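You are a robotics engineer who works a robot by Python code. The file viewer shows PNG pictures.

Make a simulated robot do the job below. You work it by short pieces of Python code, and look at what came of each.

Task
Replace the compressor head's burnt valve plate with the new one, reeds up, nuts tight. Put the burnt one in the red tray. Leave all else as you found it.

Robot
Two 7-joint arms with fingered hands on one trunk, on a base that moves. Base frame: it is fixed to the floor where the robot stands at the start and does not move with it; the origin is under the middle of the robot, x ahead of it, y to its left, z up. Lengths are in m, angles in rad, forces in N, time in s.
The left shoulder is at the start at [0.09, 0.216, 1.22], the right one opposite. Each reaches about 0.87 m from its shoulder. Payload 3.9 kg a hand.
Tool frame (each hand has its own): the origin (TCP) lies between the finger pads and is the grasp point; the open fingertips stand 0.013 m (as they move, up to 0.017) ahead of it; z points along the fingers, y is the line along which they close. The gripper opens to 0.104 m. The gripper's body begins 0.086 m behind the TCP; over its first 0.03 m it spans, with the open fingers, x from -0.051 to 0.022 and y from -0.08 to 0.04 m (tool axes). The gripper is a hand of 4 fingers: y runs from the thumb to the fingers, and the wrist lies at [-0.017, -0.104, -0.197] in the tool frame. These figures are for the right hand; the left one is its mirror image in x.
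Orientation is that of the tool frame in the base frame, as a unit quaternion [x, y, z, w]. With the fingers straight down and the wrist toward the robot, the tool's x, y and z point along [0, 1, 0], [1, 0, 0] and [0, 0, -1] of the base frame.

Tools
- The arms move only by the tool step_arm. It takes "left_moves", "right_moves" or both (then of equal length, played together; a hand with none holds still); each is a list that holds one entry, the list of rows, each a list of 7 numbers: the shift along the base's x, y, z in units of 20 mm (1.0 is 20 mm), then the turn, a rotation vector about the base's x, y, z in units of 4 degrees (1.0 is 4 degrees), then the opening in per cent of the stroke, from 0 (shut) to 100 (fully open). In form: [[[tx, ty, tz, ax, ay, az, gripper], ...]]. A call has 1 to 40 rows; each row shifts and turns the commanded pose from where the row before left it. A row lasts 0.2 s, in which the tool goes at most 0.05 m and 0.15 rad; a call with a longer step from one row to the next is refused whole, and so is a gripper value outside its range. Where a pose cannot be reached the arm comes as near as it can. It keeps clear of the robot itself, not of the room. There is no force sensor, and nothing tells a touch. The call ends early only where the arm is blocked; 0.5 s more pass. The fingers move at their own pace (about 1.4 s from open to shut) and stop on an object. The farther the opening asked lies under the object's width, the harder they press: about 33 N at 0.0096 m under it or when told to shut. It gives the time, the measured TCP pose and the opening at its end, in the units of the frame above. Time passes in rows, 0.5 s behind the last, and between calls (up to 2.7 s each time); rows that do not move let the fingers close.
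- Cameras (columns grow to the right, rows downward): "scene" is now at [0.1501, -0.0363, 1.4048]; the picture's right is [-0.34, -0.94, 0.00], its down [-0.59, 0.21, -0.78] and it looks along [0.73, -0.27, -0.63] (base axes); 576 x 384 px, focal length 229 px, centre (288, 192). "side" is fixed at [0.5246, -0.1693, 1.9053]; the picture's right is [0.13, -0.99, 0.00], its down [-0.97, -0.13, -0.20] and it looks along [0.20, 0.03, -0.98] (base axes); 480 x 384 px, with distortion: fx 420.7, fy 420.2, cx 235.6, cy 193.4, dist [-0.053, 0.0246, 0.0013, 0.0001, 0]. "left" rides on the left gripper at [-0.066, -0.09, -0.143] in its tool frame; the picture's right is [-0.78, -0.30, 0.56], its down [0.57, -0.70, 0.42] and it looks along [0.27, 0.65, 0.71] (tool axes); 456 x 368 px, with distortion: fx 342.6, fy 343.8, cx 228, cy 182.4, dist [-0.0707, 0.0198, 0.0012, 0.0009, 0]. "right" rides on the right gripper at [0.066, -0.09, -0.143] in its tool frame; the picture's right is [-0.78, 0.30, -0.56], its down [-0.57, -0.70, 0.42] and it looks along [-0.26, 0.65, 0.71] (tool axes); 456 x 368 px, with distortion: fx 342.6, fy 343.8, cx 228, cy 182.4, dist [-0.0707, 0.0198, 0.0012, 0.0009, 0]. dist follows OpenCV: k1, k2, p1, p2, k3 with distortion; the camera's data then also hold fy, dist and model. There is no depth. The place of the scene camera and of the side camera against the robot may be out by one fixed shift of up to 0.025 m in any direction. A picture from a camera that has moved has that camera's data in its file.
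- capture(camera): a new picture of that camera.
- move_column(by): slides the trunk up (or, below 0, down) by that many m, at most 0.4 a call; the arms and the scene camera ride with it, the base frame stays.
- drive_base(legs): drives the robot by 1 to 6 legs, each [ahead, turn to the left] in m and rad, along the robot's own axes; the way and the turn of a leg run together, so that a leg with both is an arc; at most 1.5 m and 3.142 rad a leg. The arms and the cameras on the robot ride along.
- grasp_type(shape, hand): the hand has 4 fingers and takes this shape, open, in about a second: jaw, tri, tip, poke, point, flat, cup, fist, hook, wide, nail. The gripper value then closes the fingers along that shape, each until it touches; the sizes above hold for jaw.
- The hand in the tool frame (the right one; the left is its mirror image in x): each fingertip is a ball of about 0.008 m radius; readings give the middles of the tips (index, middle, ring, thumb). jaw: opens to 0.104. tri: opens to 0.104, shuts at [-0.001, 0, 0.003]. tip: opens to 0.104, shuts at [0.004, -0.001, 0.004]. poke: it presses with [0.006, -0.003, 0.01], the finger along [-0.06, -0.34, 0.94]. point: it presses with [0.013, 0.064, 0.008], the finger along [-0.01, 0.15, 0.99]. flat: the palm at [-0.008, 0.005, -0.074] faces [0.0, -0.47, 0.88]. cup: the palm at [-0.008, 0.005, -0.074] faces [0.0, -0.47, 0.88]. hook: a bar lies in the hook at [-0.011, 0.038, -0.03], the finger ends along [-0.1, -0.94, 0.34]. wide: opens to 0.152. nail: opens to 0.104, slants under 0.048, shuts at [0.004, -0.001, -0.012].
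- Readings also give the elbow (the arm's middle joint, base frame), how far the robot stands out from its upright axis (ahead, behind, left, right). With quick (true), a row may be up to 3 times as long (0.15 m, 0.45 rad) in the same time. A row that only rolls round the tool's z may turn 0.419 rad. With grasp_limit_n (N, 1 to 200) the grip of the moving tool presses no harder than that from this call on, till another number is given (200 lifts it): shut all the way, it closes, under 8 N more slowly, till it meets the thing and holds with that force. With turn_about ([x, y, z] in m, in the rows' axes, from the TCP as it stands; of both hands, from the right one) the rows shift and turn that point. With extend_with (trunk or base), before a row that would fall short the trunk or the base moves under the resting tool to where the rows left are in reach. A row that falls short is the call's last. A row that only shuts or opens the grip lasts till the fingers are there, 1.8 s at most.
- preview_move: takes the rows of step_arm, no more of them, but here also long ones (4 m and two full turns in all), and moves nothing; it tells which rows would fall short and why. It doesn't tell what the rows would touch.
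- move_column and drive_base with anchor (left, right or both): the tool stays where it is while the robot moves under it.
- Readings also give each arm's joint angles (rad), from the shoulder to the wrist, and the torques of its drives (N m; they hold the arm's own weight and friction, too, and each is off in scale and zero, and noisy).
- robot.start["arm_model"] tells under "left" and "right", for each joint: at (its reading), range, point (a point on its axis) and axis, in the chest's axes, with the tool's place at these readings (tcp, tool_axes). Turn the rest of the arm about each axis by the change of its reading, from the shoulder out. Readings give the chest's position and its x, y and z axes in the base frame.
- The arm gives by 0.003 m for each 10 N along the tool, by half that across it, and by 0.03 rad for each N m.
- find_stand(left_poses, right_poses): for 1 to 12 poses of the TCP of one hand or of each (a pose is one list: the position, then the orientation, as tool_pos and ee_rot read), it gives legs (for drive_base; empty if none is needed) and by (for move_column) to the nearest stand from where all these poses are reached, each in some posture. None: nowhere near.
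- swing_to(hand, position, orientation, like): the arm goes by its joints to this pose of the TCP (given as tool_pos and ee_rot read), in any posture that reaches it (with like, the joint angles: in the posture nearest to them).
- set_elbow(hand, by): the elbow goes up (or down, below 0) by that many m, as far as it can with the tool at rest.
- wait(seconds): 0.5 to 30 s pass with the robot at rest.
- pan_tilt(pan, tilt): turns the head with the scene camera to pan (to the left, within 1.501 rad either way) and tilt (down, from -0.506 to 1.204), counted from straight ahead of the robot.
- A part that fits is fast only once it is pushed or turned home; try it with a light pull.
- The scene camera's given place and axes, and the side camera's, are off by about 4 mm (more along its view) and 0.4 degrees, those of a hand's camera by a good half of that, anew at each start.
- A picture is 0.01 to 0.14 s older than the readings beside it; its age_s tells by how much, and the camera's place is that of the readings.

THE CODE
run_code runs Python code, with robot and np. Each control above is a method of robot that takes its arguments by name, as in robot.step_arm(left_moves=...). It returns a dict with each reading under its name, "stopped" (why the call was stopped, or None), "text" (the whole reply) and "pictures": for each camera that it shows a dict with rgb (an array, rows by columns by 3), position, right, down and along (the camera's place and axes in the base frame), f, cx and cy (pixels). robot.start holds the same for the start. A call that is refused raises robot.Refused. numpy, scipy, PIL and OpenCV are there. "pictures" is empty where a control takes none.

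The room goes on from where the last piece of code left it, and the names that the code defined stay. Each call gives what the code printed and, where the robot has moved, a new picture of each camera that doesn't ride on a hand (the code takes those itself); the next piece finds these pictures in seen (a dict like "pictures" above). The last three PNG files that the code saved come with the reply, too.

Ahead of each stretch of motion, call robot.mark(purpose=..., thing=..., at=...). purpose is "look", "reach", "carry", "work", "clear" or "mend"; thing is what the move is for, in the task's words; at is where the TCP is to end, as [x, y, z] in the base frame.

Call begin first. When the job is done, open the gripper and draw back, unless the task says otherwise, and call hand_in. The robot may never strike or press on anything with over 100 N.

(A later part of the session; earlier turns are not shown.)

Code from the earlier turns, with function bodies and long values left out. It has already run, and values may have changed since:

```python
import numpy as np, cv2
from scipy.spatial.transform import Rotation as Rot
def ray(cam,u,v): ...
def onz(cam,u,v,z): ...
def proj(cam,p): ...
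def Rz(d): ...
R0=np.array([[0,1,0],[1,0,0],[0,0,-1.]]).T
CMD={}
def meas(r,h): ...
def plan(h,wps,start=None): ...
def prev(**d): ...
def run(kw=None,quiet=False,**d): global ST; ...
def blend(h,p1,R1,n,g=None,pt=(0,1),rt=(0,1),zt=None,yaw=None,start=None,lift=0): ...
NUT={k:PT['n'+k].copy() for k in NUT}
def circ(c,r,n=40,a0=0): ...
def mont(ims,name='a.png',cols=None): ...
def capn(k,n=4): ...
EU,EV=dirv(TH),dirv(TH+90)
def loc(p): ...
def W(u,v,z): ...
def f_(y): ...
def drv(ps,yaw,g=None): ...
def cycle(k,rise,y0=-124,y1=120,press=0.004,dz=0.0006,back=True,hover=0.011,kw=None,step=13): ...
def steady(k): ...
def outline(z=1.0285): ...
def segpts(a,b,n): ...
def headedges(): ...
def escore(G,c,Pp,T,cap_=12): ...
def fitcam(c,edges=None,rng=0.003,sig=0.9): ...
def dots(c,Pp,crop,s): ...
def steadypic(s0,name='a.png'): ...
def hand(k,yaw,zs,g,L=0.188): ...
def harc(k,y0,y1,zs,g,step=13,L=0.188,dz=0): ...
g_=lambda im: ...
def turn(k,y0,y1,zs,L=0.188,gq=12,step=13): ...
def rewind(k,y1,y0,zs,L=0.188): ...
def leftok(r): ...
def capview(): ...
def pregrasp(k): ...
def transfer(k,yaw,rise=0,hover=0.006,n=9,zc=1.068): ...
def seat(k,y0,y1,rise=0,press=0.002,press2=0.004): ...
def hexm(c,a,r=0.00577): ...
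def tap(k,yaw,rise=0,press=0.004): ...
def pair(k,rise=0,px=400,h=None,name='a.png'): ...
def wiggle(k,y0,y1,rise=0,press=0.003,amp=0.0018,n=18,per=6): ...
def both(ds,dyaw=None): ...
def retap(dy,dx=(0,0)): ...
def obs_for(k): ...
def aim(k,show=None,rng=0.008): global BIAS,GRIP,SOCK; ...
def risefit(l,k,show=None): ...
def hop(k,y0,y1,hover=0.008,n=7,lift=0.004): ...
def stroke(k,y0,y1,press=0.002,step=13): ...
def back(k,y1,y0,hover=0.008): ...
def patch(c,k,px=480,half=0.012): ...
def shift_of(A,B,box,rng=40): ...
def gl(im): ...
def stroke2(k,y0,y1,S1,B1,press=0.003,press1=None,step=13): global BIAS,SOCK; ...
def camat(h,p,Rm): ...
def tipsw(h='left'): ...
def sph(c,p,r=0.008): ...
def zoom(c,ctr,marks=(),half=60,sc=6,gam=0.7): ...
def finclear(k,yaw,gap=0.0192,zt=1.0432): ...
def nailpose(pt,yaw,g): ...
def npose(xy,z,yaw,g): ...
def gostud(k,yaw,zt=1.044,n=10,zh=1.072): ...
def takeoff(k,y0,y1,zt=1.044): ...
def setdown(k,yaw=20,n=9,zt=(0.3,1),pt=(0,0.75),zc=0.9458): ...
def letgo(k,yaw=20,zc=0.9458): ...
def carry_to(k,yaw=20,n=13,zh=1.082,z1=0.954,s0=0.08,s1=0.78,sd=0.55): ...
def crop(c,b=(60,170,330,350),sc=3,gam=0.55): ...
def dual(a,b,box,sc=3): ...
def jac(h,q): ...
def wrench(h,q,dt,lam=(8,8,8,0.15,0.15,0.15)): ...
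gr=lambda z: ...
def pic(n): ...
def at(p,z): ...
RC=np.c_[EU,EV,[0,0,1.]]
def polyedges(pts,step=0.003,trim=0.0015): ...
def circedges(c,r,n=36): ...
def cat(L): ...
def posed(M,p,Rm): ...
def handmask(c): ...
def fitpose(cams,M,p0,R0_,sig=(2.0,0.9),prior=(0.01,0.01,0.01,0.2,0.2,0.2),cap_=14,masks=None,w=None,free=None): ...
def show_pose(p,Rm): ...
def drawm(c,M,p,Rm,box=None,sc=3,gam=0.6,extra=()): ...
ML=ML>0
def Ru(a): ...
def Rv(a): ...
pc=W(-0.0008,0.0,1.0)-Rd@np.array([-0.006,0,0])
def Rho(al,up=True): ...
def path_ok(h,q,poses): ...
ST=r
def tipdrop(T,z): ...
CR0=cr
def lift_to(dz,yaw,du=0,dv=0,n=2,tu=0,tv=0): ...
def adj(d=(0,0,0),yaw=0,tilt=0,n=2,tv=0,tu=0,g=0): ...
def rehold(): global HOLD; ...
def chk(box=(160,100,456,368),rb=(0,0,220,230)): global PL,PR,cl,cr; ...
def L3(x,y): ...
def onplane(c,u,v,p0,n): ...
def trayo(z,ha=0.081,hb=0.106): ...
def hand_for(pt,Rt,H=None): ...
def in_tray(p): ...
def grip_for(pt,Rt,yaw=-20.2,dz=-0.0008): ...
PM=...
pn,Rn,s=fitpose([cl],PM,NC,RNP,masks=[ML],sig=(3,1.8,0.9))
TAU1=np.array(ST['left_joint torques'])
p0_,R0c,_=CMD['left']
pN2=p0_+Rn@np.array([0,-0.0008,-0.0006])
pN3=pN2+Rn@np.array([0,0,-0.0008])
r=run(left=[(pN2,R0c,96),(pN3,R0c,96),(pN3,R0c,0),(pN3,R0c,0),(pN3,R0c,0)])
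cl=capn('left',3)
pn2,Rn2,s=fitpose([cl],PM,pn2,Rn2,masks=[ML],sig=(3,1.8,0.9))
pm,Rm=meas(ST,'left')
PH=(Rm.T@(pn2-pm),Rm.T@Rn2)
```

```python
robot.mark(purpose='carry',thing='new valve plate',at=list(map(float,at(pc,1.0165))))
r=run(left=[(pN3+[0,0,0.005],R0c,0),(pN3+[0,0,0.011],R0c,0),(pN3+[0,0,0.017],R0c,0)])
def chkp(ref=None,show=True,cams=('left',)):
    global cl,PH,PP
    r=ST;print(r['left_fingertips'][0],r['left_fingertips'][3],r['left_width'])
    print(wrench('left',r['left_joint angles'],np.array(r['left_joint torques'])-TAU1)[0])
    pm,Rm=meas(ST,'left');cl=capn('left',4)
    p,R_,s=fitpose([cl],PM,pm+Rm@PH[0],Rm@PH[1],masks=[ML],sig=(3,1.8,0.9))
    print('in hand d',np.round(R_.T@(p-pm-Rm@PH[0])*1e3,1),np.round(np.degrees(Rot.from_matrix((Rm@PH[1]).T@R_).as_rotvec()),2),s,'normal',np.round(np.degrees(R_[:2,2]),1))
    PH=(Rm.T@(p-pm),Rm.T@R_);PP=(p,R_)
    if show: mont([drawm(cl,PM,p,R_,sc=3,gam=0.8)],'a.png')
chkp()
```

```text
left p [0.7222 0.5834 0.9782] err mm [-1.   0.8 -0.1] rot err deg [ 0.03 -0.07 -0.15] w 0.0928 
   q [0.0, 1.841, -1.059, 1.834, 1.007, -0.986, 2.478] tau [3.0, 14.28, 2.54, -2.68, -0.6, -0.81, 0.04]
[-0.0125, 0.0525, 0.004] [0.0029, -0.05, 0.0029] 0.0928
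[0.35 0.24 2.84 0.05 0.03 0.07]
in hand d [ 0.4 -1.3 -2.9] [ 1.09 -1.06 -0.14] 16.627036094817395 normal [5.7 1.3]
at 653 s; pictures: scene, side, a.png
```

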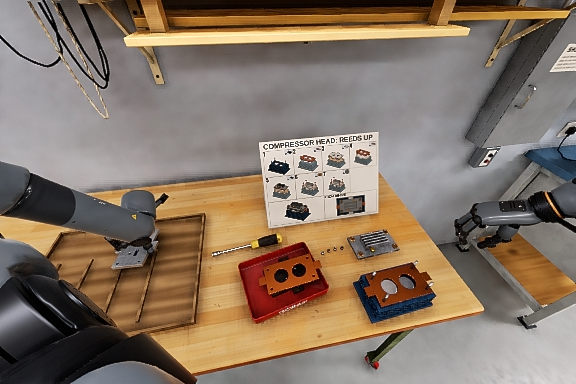

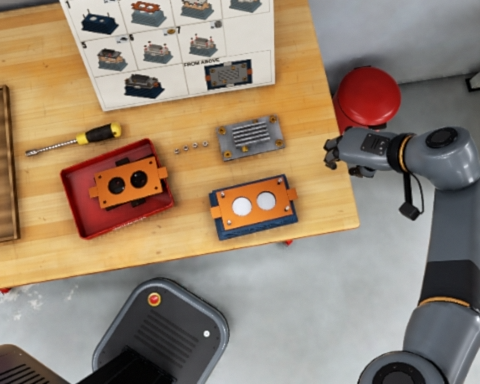

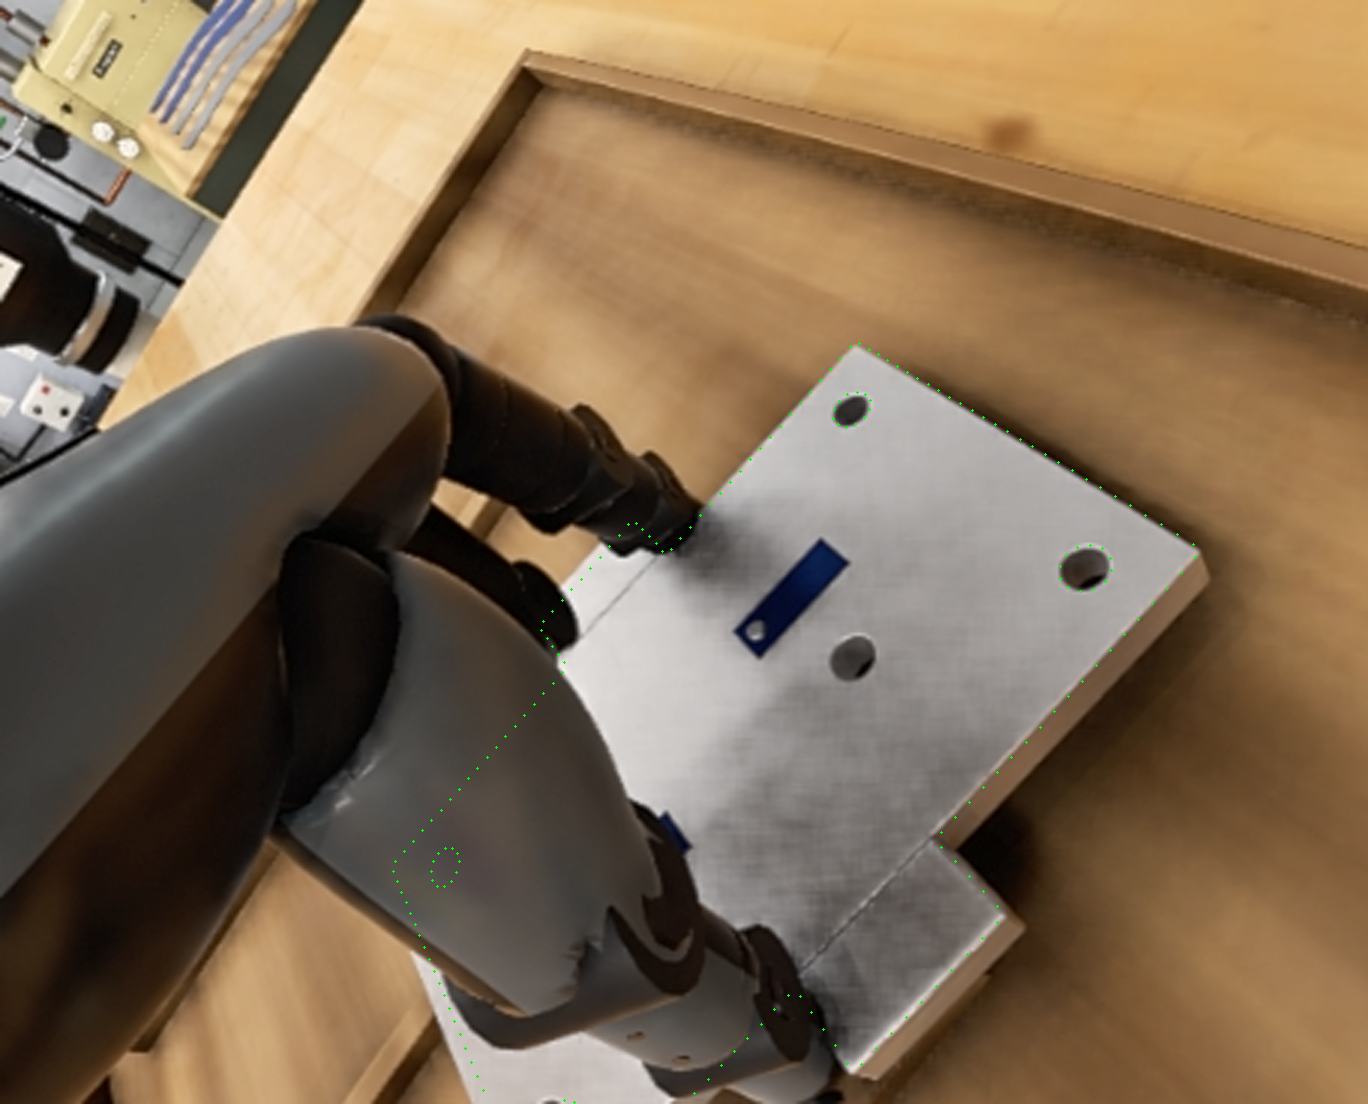

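```python
c_prev=cl
Rt=RC.copy();pt=W(-0.0005,0.0,1.060)
phN,RhN=hand_for(pt,Rt);print(phN,np.round(np.degrees(Rot.from_matrix(RhN@R0.T).as_rotvec()),1))
p0_,R0c,_=CMD['left']
yw=np.degrees(np.arctan2(RhN[1,1],RhN[0,1])-np.arctan2(R0c[1,1],R0c[0,1]));print(yw)
full=blend('left',phN+[0,0,0.012],RhN,34,g=0,yaw=yw,zt=(-0.05,0.45),pt=(0.03,1),rt=(0,0.9))
for p_,R_,g in full: print(np.round((p_+R_@PH[0])*1e3).astype(int),end=' ')
prev(left=full)
r=run(left=full[:6]);chkp(show=False)
mont([dual(c_prev,cl,(160,90,456,368),sc=3)],'a.png')
```

```text
[ 0.6815 -0.189   1.0634] [ 0.1 -1.   4.1]
-83.46498047953597
[727 585 984] [726 575 990] [726 563 996] [ 725  549 1002] [ 724  532 1010] [ 723  513 1017] [ 722  491 1025] [ 721  469 1032] [ 720  444 1039] [ 719  418 1047] [ 717  391 1053] [ 716  363 1059] [ 714  334 1064] [ 713  304 1068] [ 711  273 1071] [ 709  242 1072] [ 708  211 1072] [ 706  180 1072] [ 704  149 1072] [ 702  118 1072] [ 701   87 1072] [ 699   58 1072] [ 697   28 1072] [ 695    0 1072] [ 694  -27 1072] [ 692  -53 1072] [ 691  -77 1072] [ 690 -100 1072] [ 688 -121 1072] [ 687 -140 1072] [ 686 -156 1072] [ 685 -171 1072] [ 685 -183 1072] [ 684 -193 1072] every row is in reach
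left fingertips at the last pose, as now bent (base frame): [[0.735, -0.197, 1.071], [0.676, -0.178, 1.132], [0.674, -0.159, 1.14], [0.631, -0.19, 1.072]]
left p [0.7192 0.51   1.0221] err mm [-0.1 -1.   1.3] rot err deg [ 0.26 -0.14  0.08] w 0.0928 
   q [0.003, 2.005, -1.026, 2.131, 0.88, -1.025, 2.553] tau [3.5, 12.14, 2.49, -2.32, -0.56, -0.68, -0.04]
[-0.0125, 0.0525, 0.004] [0.0018, -0.0492, 0.0037] 0.0928
[ 1.02 -0.67 -0.12  0.26  0.06  0.06]
in hand d [-0.2 -1.  -0. ] [ 0.71 -0.6   0.35] 16.569021557022147 normal [ 5.7 -0.6]
at 655 s; pictures: scene, side, a.png
```

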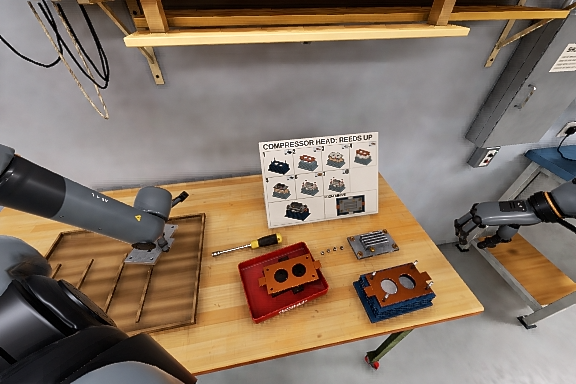

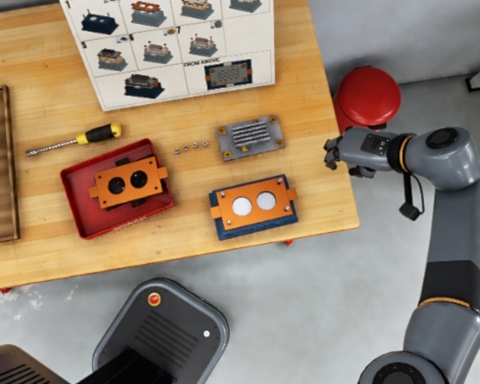

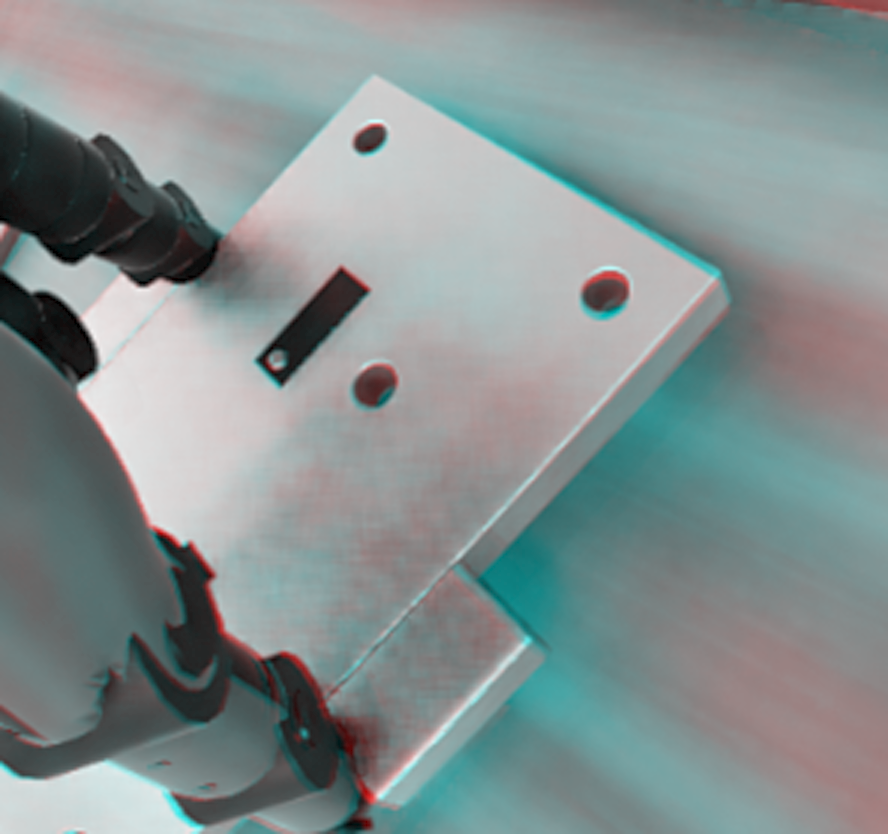

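```python
c_prev=cl
r=run(left=full[6:]+[(phN+[0,0,0.006],RhN,0),(phN+[0,0,0.001],RhN,0)]);chkp(show=False)
cr=capn('right',6);cl=capn('left',6)
print(show_pose(*PP))
pb,Rb,s=fitpose([cl,cr],PM,*PP,masks=[ML,None],sig=(3,1.8,0.9));print('B',show_pose(pb,Rb),s)
pr,Rr,s=fitpose([cr],PM,pb,Rb,sig=(1.8,0.9));print('R',show_pose(pr,Rr),s)
mont([drawm(cl,PM,pb,Rb,box=(160,90,456,368),sc=3,gam=0.8),drawm(cr,PM,pb,Rb,box=(0,0,220,230),sc=4,gam=0.8)],'a.png')
```

```text
left p [ 0.6813 -0.1885  1.0642] err mm [-0.2  0.5 -0.2] rot err deg [-0.05  0.06  0.06] w 0.0924 
   q [0.908, 0.309, -1.279, 1.684, 0.321, -1.815, 1.902] tau [10.41, 0.62, 5.02, 6.28, -1.62, -0.26, 0.04]
[-0.0124, 0.0534, 0.0037] [0.0012, -0.0479, 0.0039] 0.0924
[-16.99   3.95  22.46   0.32  -0.46   0.36]
in hand d [-1.1 -0.8  1.3] [ 3.03 -0.36  1.18] 14.072108448442957 normal [ 0.6 -3.8]
(array([  -1.8,   -1.3, 1062. ]), array([ 3.71, -0.88,  1.6 ]))
B (array([  -2.5,   -0.5, 1062.4]), array([1.67, 0.45, 0.71])) 26.30672530124486
R (array([  -3.8,   -1.6, 1064.6]), array([ 1.91, -0.02,  1.36])) 12.996357393730177
at 662 s; pictures: scene, side, a.png
```

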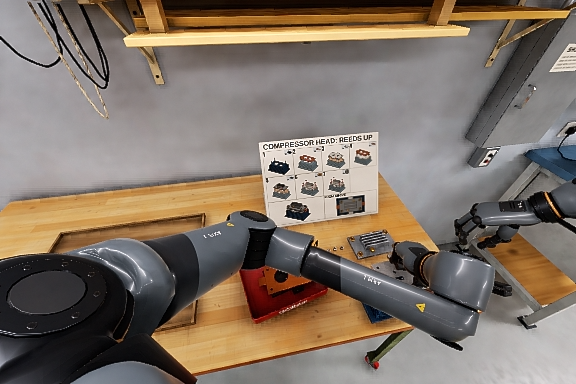

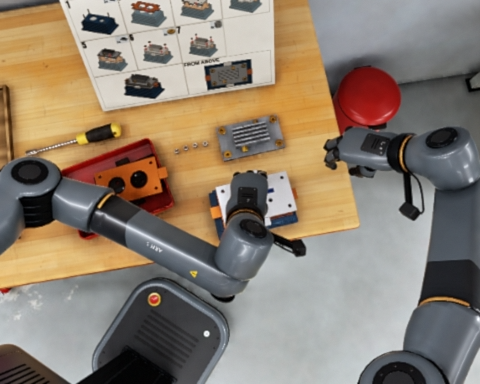

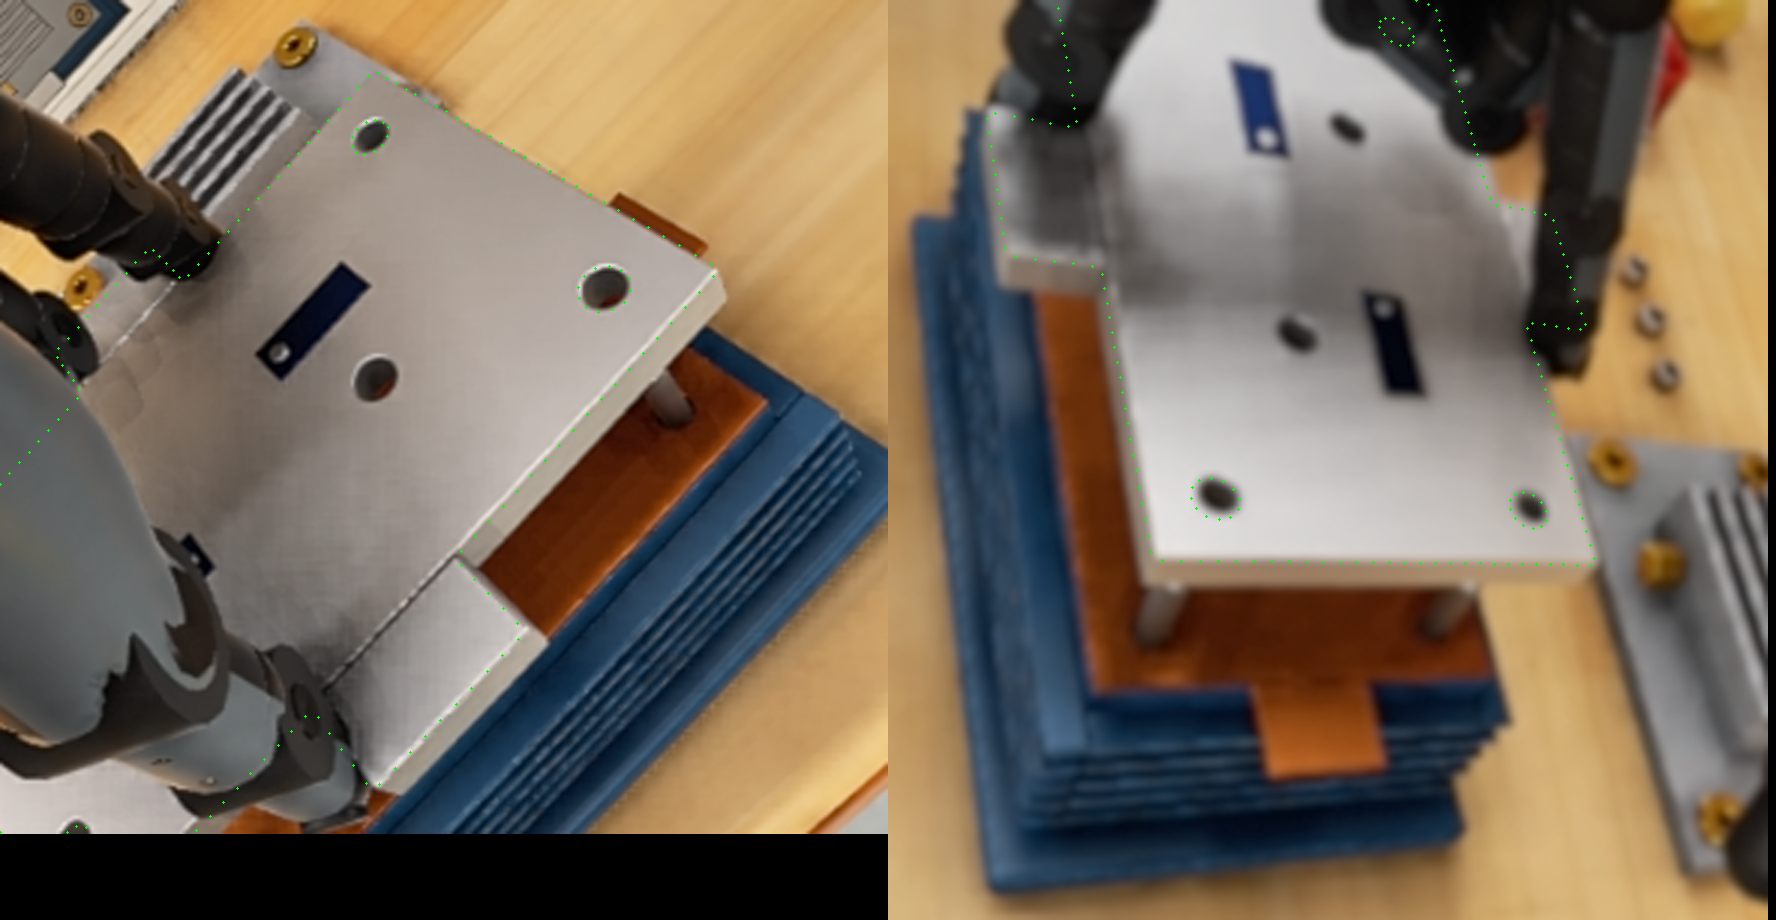

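```python
def blob(c,uv,r=9,dark=True):
    g=cv2.cvtColor(c['rgb'],cv2.COLOR_RGB2GRAY).astype(float);u,v=uv;S=8
    x0,y0=int(u-r),int(v-r);x0=max(x0,0);y0=max(y0,0);a=g[y0:y0+2*r+1,x0:x0+2*r+1];a=cv2.resize(a,None,fx=S,fy=S,interpolation=cv2.INTER_CUBIC)
    bg=np.median(np.r_[a[0],a[-1],a[:,0],a[:,-1]]);cx,cy=int((u-x0)*S),int((v-y0)*S);fg=np.median(a[cy-12:cy+12,cx-12:cx+12])
    m=((a-bg)/(fg-bg)>0.45).astype(np.uint8);n,lab=cv2.connectedComponents(m);m=(lab==lab[cy,cx]).astype(np.uint8)
    cn=max(cv2.findContours(m,cv2.RETR_EXTERNAL,cv2.CHAIN_APPROX_NONE)[0],key=len);e=cv2.fitEllipse(cv2.convexHull(cn))
    return np.array([x0+(e[0][0]+.5)/S,y0+(e[0][1]+.5)/S]),np.array(e[1])/S
HL={'FR':blob(cl,(160+605/3,90+288/3),13),'BR':blob(cl,(160+370/3,90+134/3),10),'P':blob(cl,(160+376/3,90+378/3),12)}
HR={'FR':blob(cr,((1217-888)/4,497/4),9),'BR':blob(cr,((1529-888)/4,507/4),8),'P':blob(cr,((1297-888)/4,333/4),9)}
print(HL,HR)
def tri2(obs):
    A=np.zeros((3,3));b=np.zeros(3);L=[]
    for c,uv in obs:
        o,d=ray(c,*uv);d=d/np.linalg.norm(d);M=np.eye(3)-np.outer(d,d);A+=M;b+=M@o;L.append((M,o))
    p=np.linalg.solve(A,b);return p,[round(1e3*np.linalg.norm(M@(p-o)),2) for M,o in L]
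for k in HL:
    p,e=tri2([(cl,HL[k][0]),(cr,HR[k][0])]);print(k,np.round(loc(p)*1e3,1),e,np.round(HL[k][1][1]*np.linalg.norm(p-cl['position'])/342.6*1e3,1))
ax=lambda k:np.array([at(NUT[k],1.0095),at(NUT[k],1.0425),at(NUT[k],1.065)])
mk=[ax('FR'),ax('BR'),circ(at(NUT['FR'],1.0095),0.003),circ(at(NUT['BR'],1.0095),0.003),circ(at(NUT['FR'],1.0425),0.003),circ(at(NUT['BR'],1.0425),0.003),np.array([W(u,v,1.0095) for u,v in((-.042,.074),(-.042,-.074),(.042,-.074),(.042,.074))])]
mont([zoom(cl,at(NUT['FR'],1.04),marks=mk,half=55,sc=8),zoom(cr,W(0,-0.062,1.035),marks=mk,half=68,sc=7)],'a.png')
SAVE1=(cl,cr)
```

```text
{'FR': (array([361.7997, 186.3527]), array([13.3564, 16.2434])), 'BR': (array([284.0187, 135.6205]), array([ 8.2548, 12.4324])), 'P': (array([285.3593, 216.7497]), array([12.6074, 15.9868]))} {'FR': (array([ 82.5631, 123.9736]), array([ 8.0981, 10.8779])), 'BR': (array([160.7788, 126.8512]), array([6.3688, 8.6453])), 'P': (array([102.2516,  83.7391]), array([ 7.3813, 11.0487]))}
FR [ -31.7  -62.8 1061.4] [np.float64(0.4), np.float64(0.4)] 8.1
BR [  28.   -62.1 1061. ] [np.float64(0.54), np.float64(0.54)] 7.5
P [ -12.3  -27.9 1063.1] [np.float64(0.53), np.float64(0.53)] 8.3
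at 662 s; pictures: a.png
```

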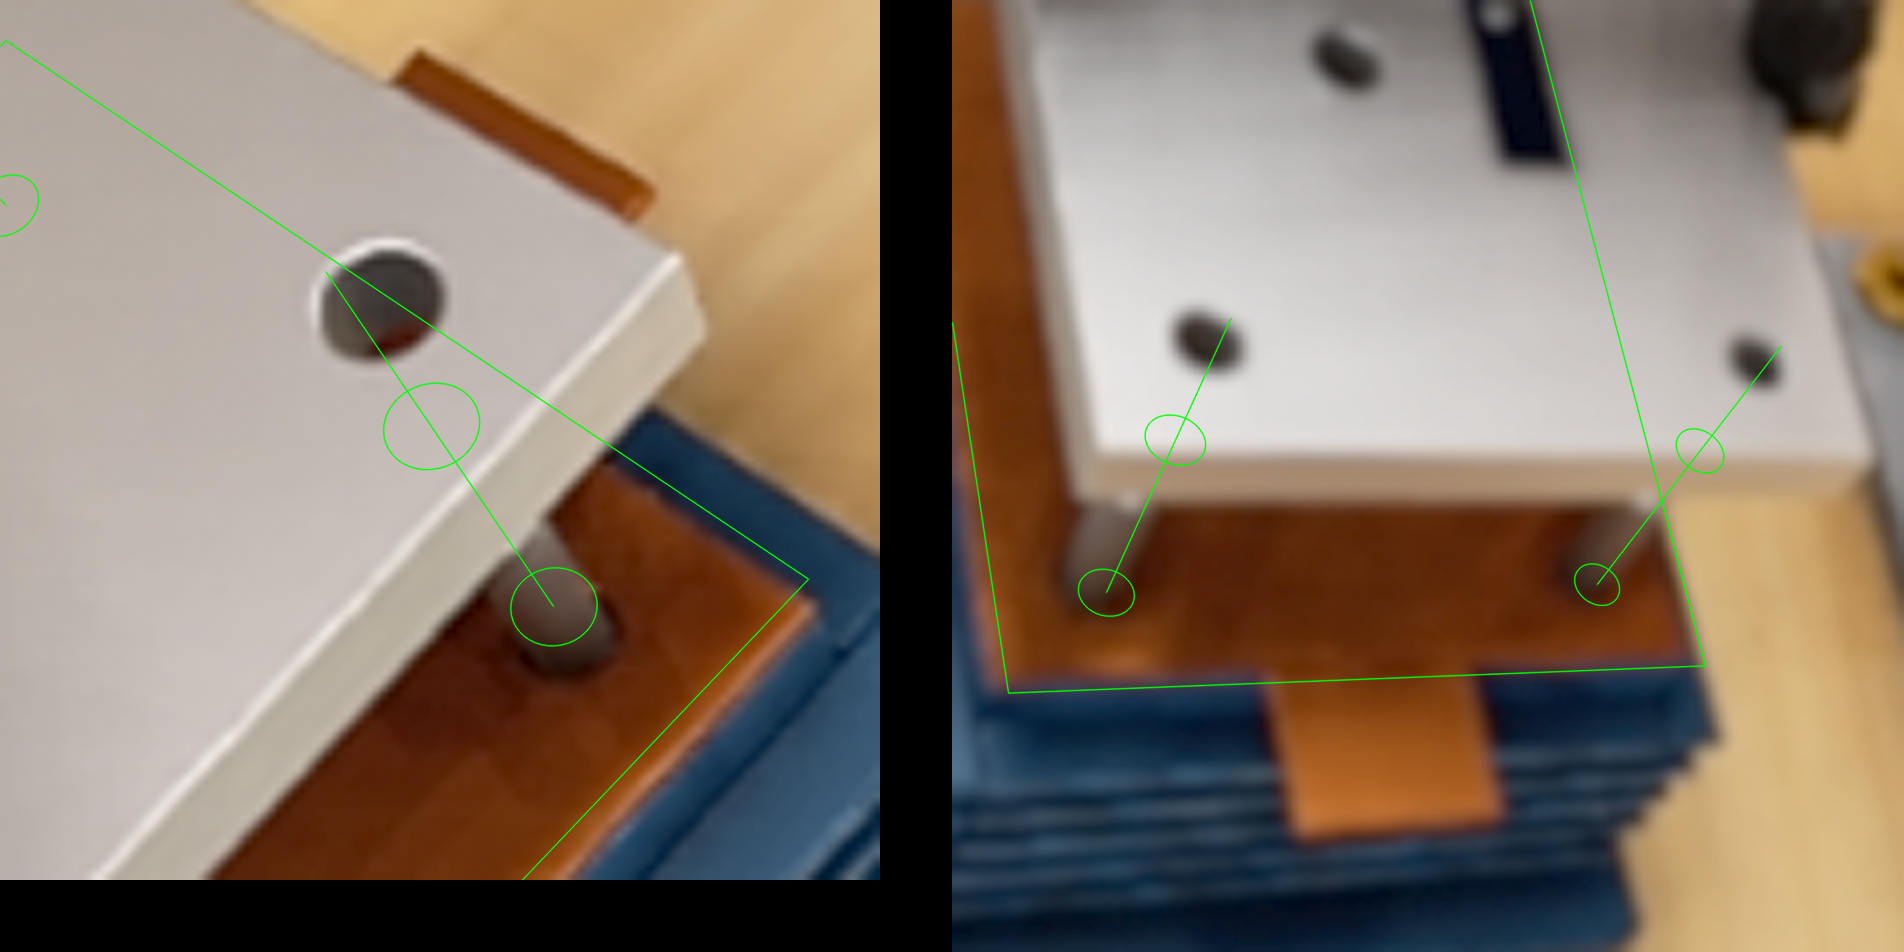

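```python
from scipy.optimize import least_squares
def feats(cl,cr,p,R_,show=True):
    out=[]
    for c,nm in ((cl,'L'),(cr,'R')):
        if c is None: continue
        for k,(m,r_,dark) in FE.items():
            if k not in VIS[nm]: continue
            P=p+R_@np.array(m);uv=np.ravel(proj(c,P));rp=r_*342.6/np.linalg.norm(P-c['position'])
            try:
                if dark: q,_=blob(c,uv,int(rp*1.5+3))
                else:
                    g=cv2.GaussianBlur(cv2.resize(c['rgb'][int(uv[1])-4:int(uv[1])+5,int(uv[0])-4:int(uv[0])+5,0].astype(np.float32),None,fx=8,fy=8,interpolation=cv2.INTER_CUBIC),(0,0),6)
                    continue
                out.append((c,nm,k,q))
            except Exception as e: print('miss',nm,k,e)
    return out
# reed outline corners picked by hand
Lp=lambda x,y:(160+x/3,90+y/3);Rp_=lambda x,y:((x-888)/4,y/4)
obs=[(cl,'FR',HL['FR'][0]),(cl,'BR',HL['BR'][0]),(cl,'P1',HL['P'][0]),(cr,'FR',HR['FR'][0]),(cr,'BR',HR['BR'][0]),(cr,'P1',HR['P'][0]),(cr,'P2',blob(cr,Rp_(1347,127),8)[0]),
 (cl,'r1',Lp(280,353)),(cr,'r1',Rp_(1384,309)),(cl,'r2',Lp(196,559)),(cr,'r2',Rp_(1266,138))]
def pts_(y): return {'FR':(-.03,-.062,0),'BR':(.03,-.062,0),'FL':(-.03,.062,0),'BL':(.03,.062,0),'P1':(y[0],y[1],0),'P2':(-y[0],-y[1],0),'r1':(y[2],y[3],0.001),'r2':(-y[2],-y[3],0.001)}
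def res(x):
    R_=RC@Rot.from_rotvec(x[3:6]).as_matrix();P=pts_(x[6:10])
    return np.r_[np.concatenate([np.ravel(proj(c,x[:3]+R_@np.array(P[k])+(x[10:13] if c is cr else 0)))-np.array(uv) for c,k,uv in obs]),x[10:13]/0.002]
o=least_squares(res,np.r_[pb,0,0,0,-.01,-.027,.009,-.017,0,0,0],x_scale=1e-3)
R_=RC@Rot.from_rotvec(o.x[3:6]).as_matrix();print(show_pose(o.x[:3],R_),np.round(o.x[6:]*1e3,1),np.round(o.fun,2))
print(np.round(np.sqrt(np.diag(np.linalg.inv(o.jac.T@o.jac)))[:6]*0.4*np.r_[1e3,1e3,1e3,57,57,57],2))
PPt=(o.x[:3],R_);YF=o.x[6:10]
```

```text
(array([  -0.8,   -1.4, 1060.9]), array([ 2.82, -0.3 ,  0.62])) [-10.  -26.5   8.8 -18.2  -1.2   1.7   1.9] [ 0.   -0.17  0.49 -0.06  0.06 -0.05  0.16  0.38 -0.02 -0.01 -0.06 -0.12 -0.1   0.02  0.11  0.04  0.35 -0.82 -0.88  0.37 -0.34  1.02 -0.6   0.84  0.94]
[0.3  0.15 0.42 0.3  0.4  0.17]
at 662 s; pictures: none, as the robot has not moved
```

```python
def mv(d=(0,0,0),yaw=0,tu=0,tv=0,about=None,n=2,g=None):
    p,Rm,g0=CMD['left'];c=p if about is None else about
    Rn_=Ru(tu)@Rv(tv)@Rz(yaw)
    return plan('left',[dict(p=c+Rn_@(p-c)+(d[0]*EU+d[1]*EV+[0,0,d[2]])*1e-3,R=Rn_@Rm,n=n,g=g0 if g is None else g)])
TAU1=np.array(ST['left_joint torques'])
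r=run(left=mv((1.7,0.9,-6.5),yaw=-0.6,tu=-0.7,about=W(0,-0.062,1.053)))
TAU1=np.array(ST['left_joint torques'])
def look(z=1.054):
    global cl,cr,HL,HR
    cl=capn('left',6);cr=capn('right',6)
    HL={'FR':blob(cl,HL['FR'][0],13),'BR':blob(cl,HL['BR'][0],10),'P':blob(cl,HL['P'][0],12)}
    G={k:onz(cl,*HL[k][0],z+(0.0015 if k=='P' else 0)) for k in HL}
    for k in HL:
        try:
            HR[k]=blob(cr,np.ravel(proj(cr,G[k])),9);p,e=tri2([(cl,HL[k][0]),(cr,HR[k][0])]);print(k,np.round(loc(p)*1e3,1),e,np.round(HL[k][0],1))
        except Exception as e: print(k,'miss')
    ax=lambda k:np.array([at(NUT[k],1.005),at(NUT[k],1.0425),at(NUT[k],1.065)])
    mk=[ax('FR'),ax('BR'),circ(at(NUT['FR'],1.0425),0.003),circ(at(NUT['BR'],1.0425),0.003)]
    mont([zoom(cl,at(NUT['FR'],1.035),marks=mk,half=55,sc=8),zoom(cr,W(0,-0.062,1.035),marks=mk,half=68,sc=7)],'a.png')
look()
```

```text
left p [ 0.683  -0.1871  1.0566] err mm [-0.4  0.1 -0.5] rot err deg [-0.19 -0.2   0.17] w 0.0924 
   q [0.894, 0.325, -1.29, 1.688, 0.298, -1.784, 1.908] tau [10.65, 1.01, 4.94, 6.14, -1.58, -0.12, 0.04]
FR [ -29.6  -63.  1058.1] [np.float64(0.08), np.float64(0.08)] [361.4 185.6]
BR [  29.3  -63.1 1057.6] [np.float64(0.14), np.float64(0.14)] [283.7 135. ]
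P [ -10.5  -28.9 1059.4] [np.float64(0.16), np.float64(0.16)] [285.1 216.5]
at 662 s; pictures: scene, side, a.png
```

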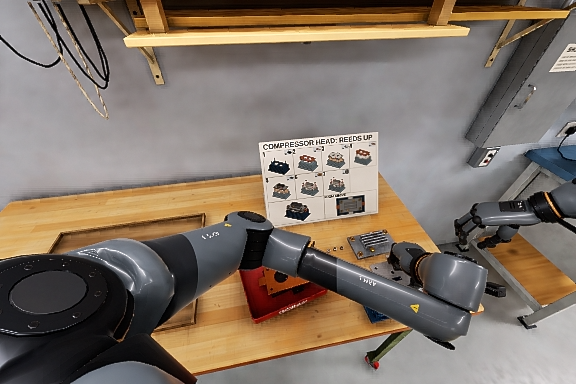

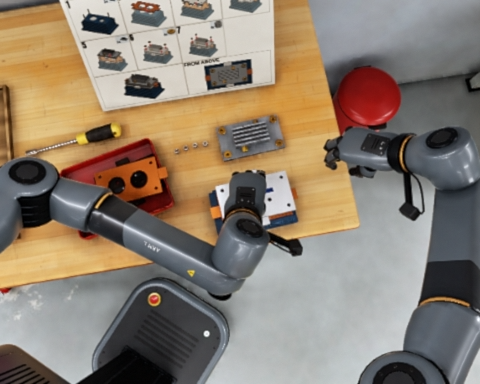

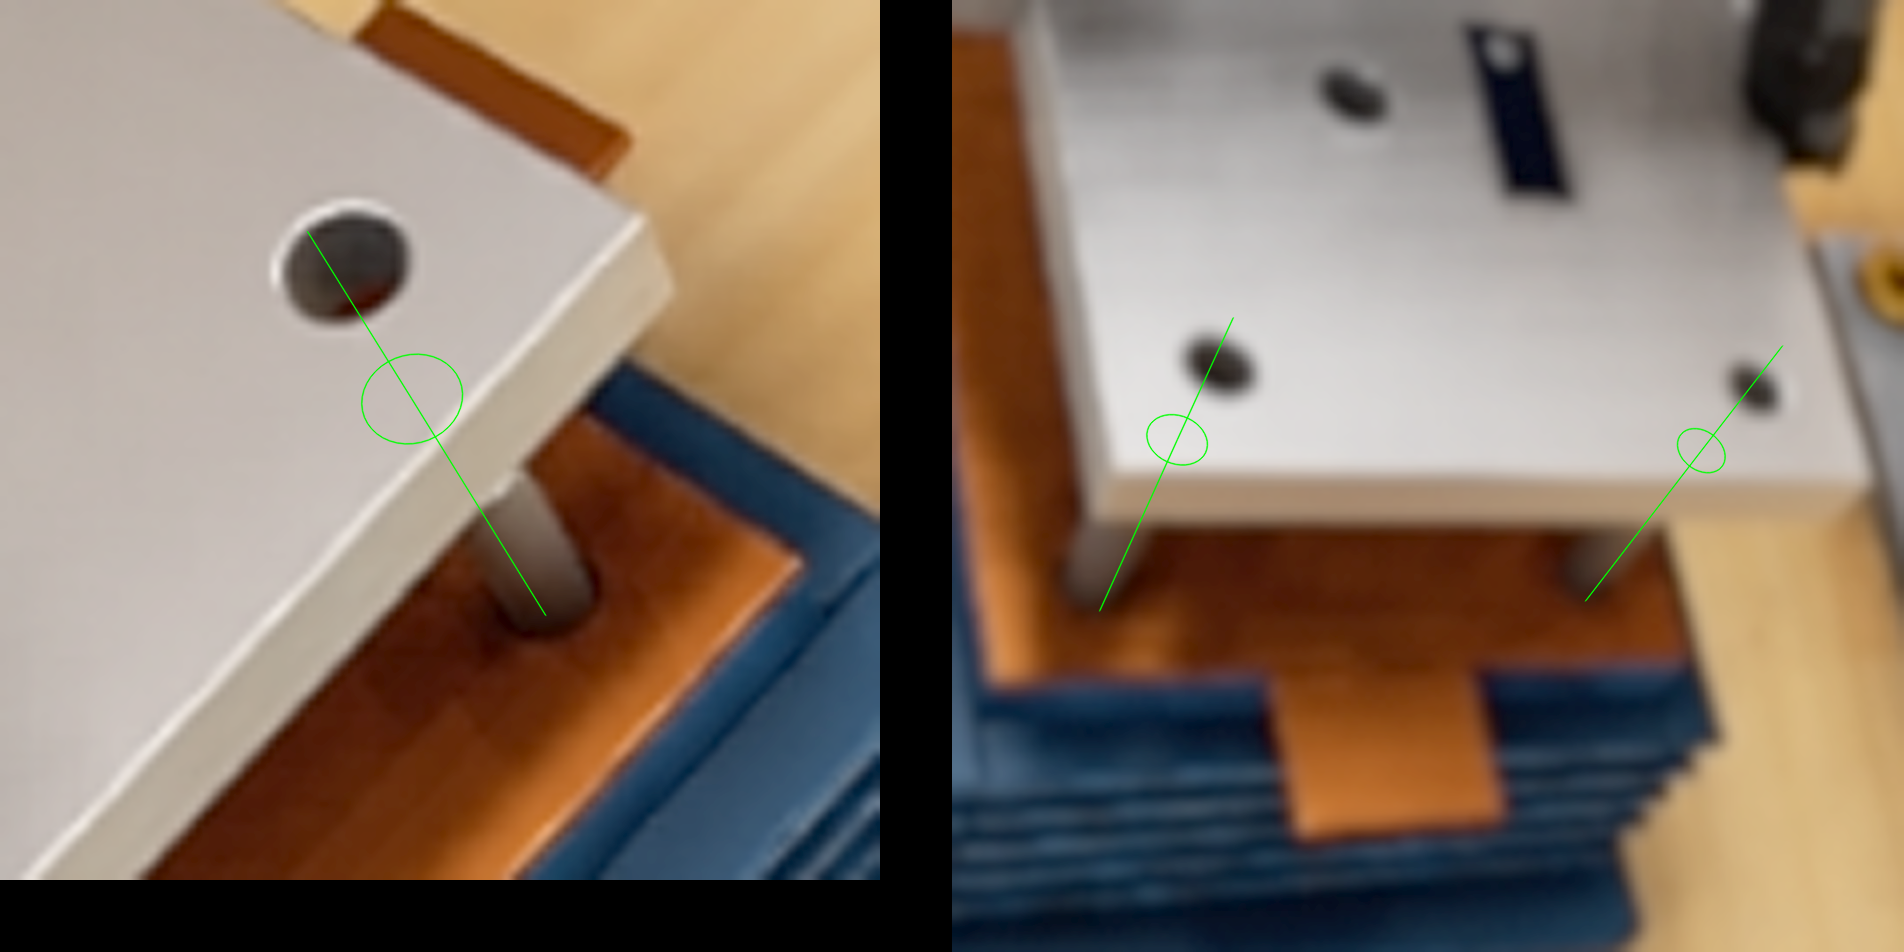

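```python
def reg(a,b,box):
    x0,y0,x1,y1=box;A=cv2.cvtColor(a['rgb'],cv2.COLOR_RGB2GRAY).astype(np.float32);B=cv2.cvtColor(b['rgb'],cv2.COLOR_RGB2GRAY).astype(np.float32)
    M=np.eye(2,3,dtype=np.float32);cc_,M=cv2.findTransformECC(A[y0:y1,x0:x1],B[y0:y1,x0:x1],M,cv2.MOTION_TRANSLATION,(3,100,1e-6),None,3);return M[:,2],cc_
sh,cc_=reg(CR0,cr,(5,185,160,228));print(sh,cc_)
def big(c,box,sc=10,gam=0.6,marks=(),off=(0,0)):
    x0,y0,x1,y1=box;M=np.array([[sc,0,-(x0+off[0])*sc+(sc-1)/2],[0,sc,-(y0+off[1])*sc+(sc-1)/2]],np.float32)
    im=cv2.warpAffine(c['rgb'],M,((x1-x0)*sc,(y1-y0)*sc),flags=cv2.INTER_CUBIC);im=(255*(im/255.)**gam).astype(np.uint8)
    for m in marks: cv2.polylines(im,[np.round((np.array(m)-[x0,y0])*sc*16).astype(np.int32).reshape(-1,1,2)],False,(0,255,0),1,cv2.LINE_AA,4)
    return im
ax=lambda k:np.array([at(NUT[k],1.005),at(NUT[k],1.065)])
mk=[proj(cr,m) for m in (ax('FR'),ax('BR'),circ(at(NUT['FR'],1.0425),0.003),circ(at(NUT['BR'],1.0425),0.003))]
box=(50,115,180,175)
A=big(CR0,box,marks=mk,off=-sh);B=big(cr,box,marks=mk)
mont([A,B],'a.png',cols=1)
print(np.ravel(proj(cr,at(NUT['FR'],1.0425))),np.ravel(proj(CR0,at(NUT['FR'],1.0425)))+sh)
```

```text
[-0.3716  0.3916] 0.9640375860178108
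[ 78.1182 137.7461] [ 78.2809 136.2332]
at 662 s; pictures: a.png
```

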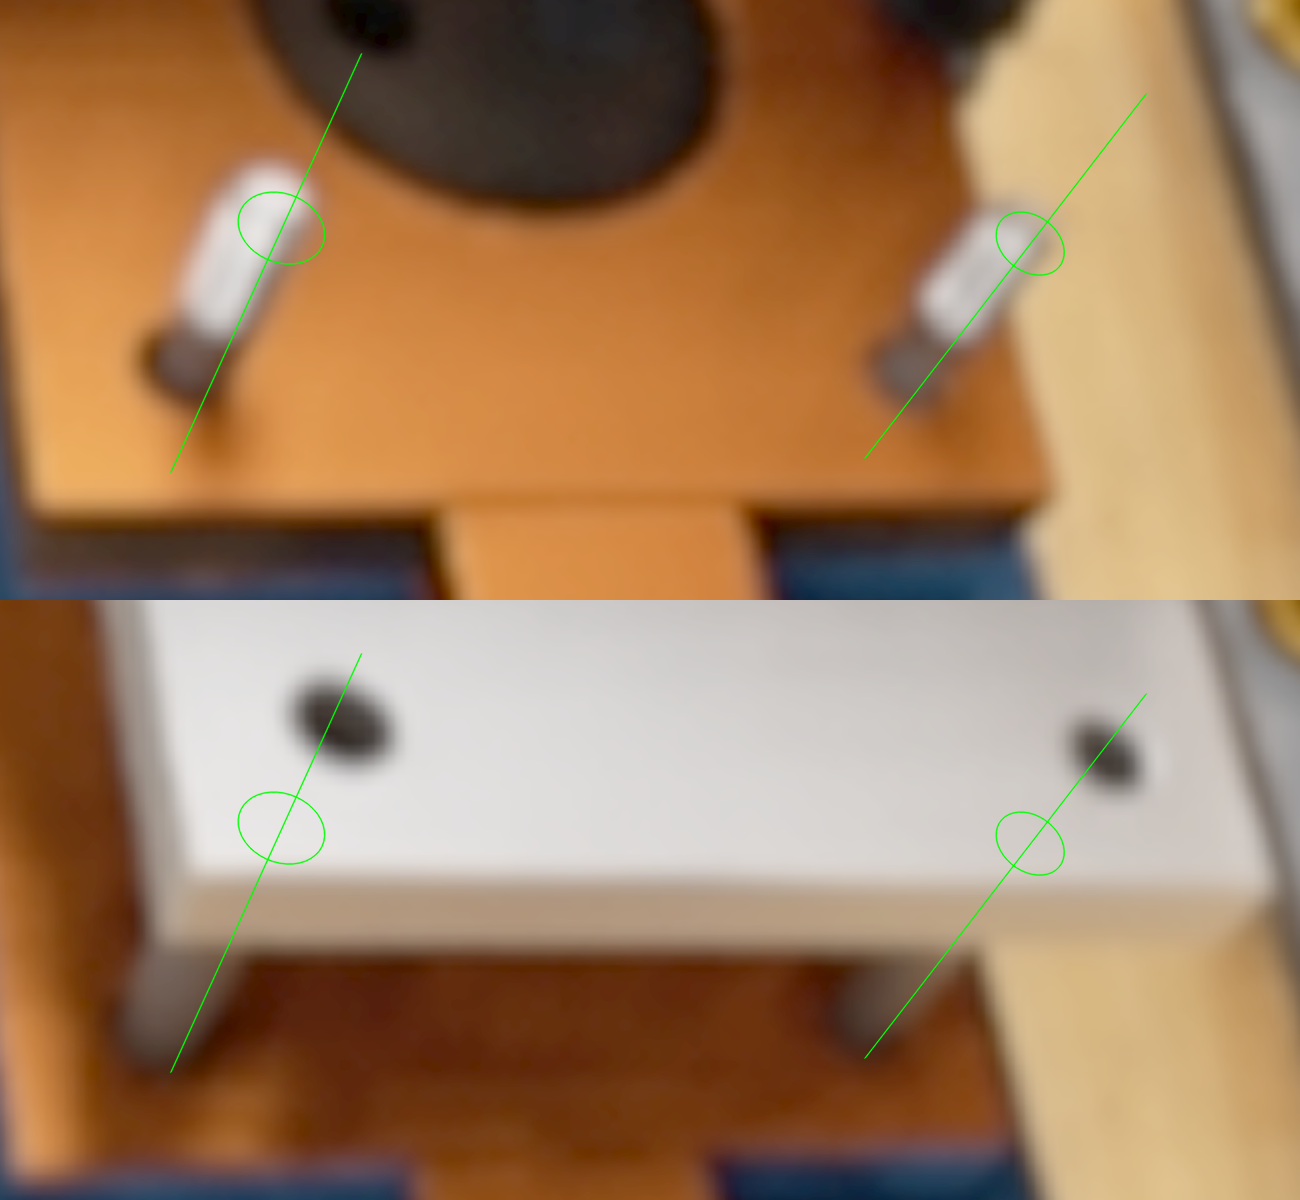

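```python
mk=[proj(cl,m) for m in (ax('FR'),circ(at(NUT['FR'],1.0425),0.003),circ(at(NUT['FR'],1.006),0.003))]
mk+=[proj(cl,ax('FR')+s_*0.003*np.cross([0,0,1],(lambda d:d/np.linalg.norm(d))(at(NUT['FR']-cl['position'],0)))) for s_ in (-1,1)]
mont([big(cl,(340,170,410,245),sc=13,marks=mk,gam=0.5)],'a.png')
```

```text
at 662 s; pictures: a.png
```

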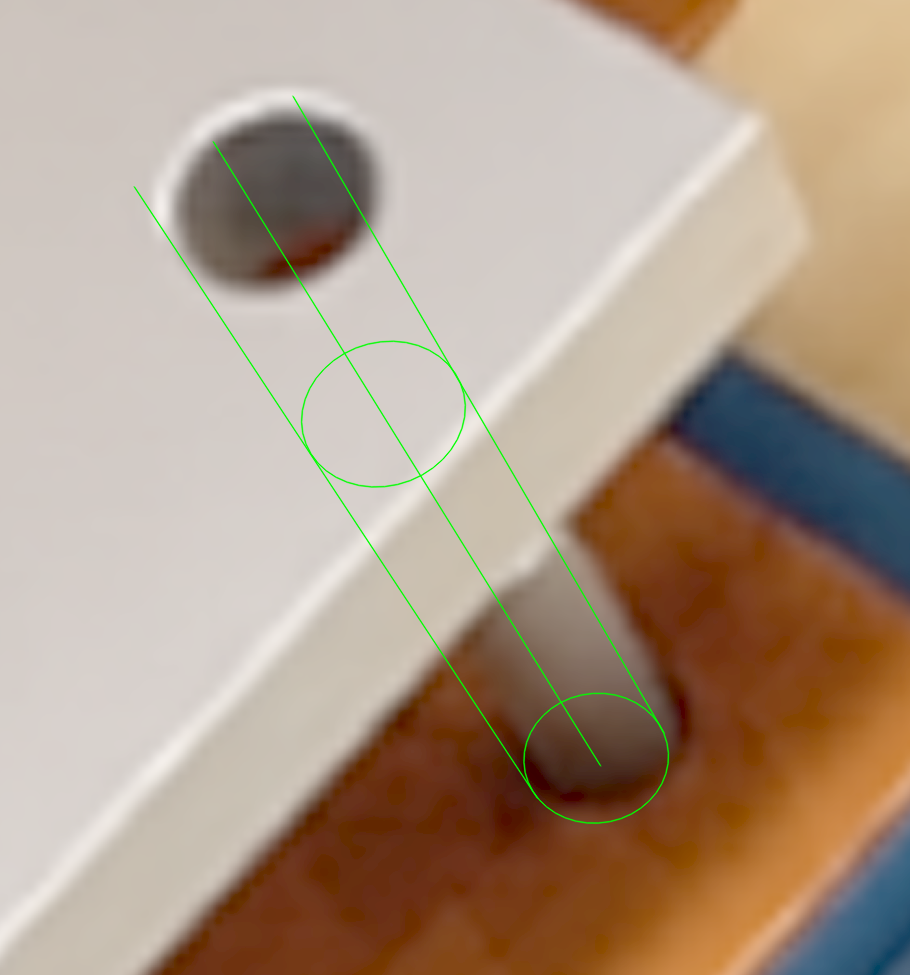

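```python
r=run(left=mv((-2.1,0.6,-2),n=1)+[(CMD['left'][0]+(-2.1*EU+0.6*EV+[0,0,z])*1e-3,CMD['left'][1],0) for z in (-4,-6.5,-9.5)])
print(wrench('left',r['left_joint angles'],np.array(r['left_joint torques'])-TAU1)[0])
look(1.047)
```

```text
left p [ 0.6789 -0.1887  1.0474] err mm [-2.3 -1.3 -0.2] rot err deg [-0.19 -0.2   0.17] w 0.0924 
   q [0.883, 0.316, -1.304, 1.672, 0.286, -1.77, 1.916] tau [10.94, 0.4, 4.84, 5.71, -1.61, -0.19, 0.04]
[-0.14 -0.56 -0.17  0.09 -0.1   0.07]
FR [ -32.2  -61.8 1046.3] [np.float64(0.65), np.float64(0.65)] [361.8 186.5]
BR [  27.3  -61.8 1046. ] [np.float64(0.76), np.float64(0.76)] [284.  135.8]
P [ -12.6  -27.3 1047.4] [np.float64(0.67), np.float64(0.67)] [285.4 216.8]
at 664 s; pictures: scene, side, a.png
```

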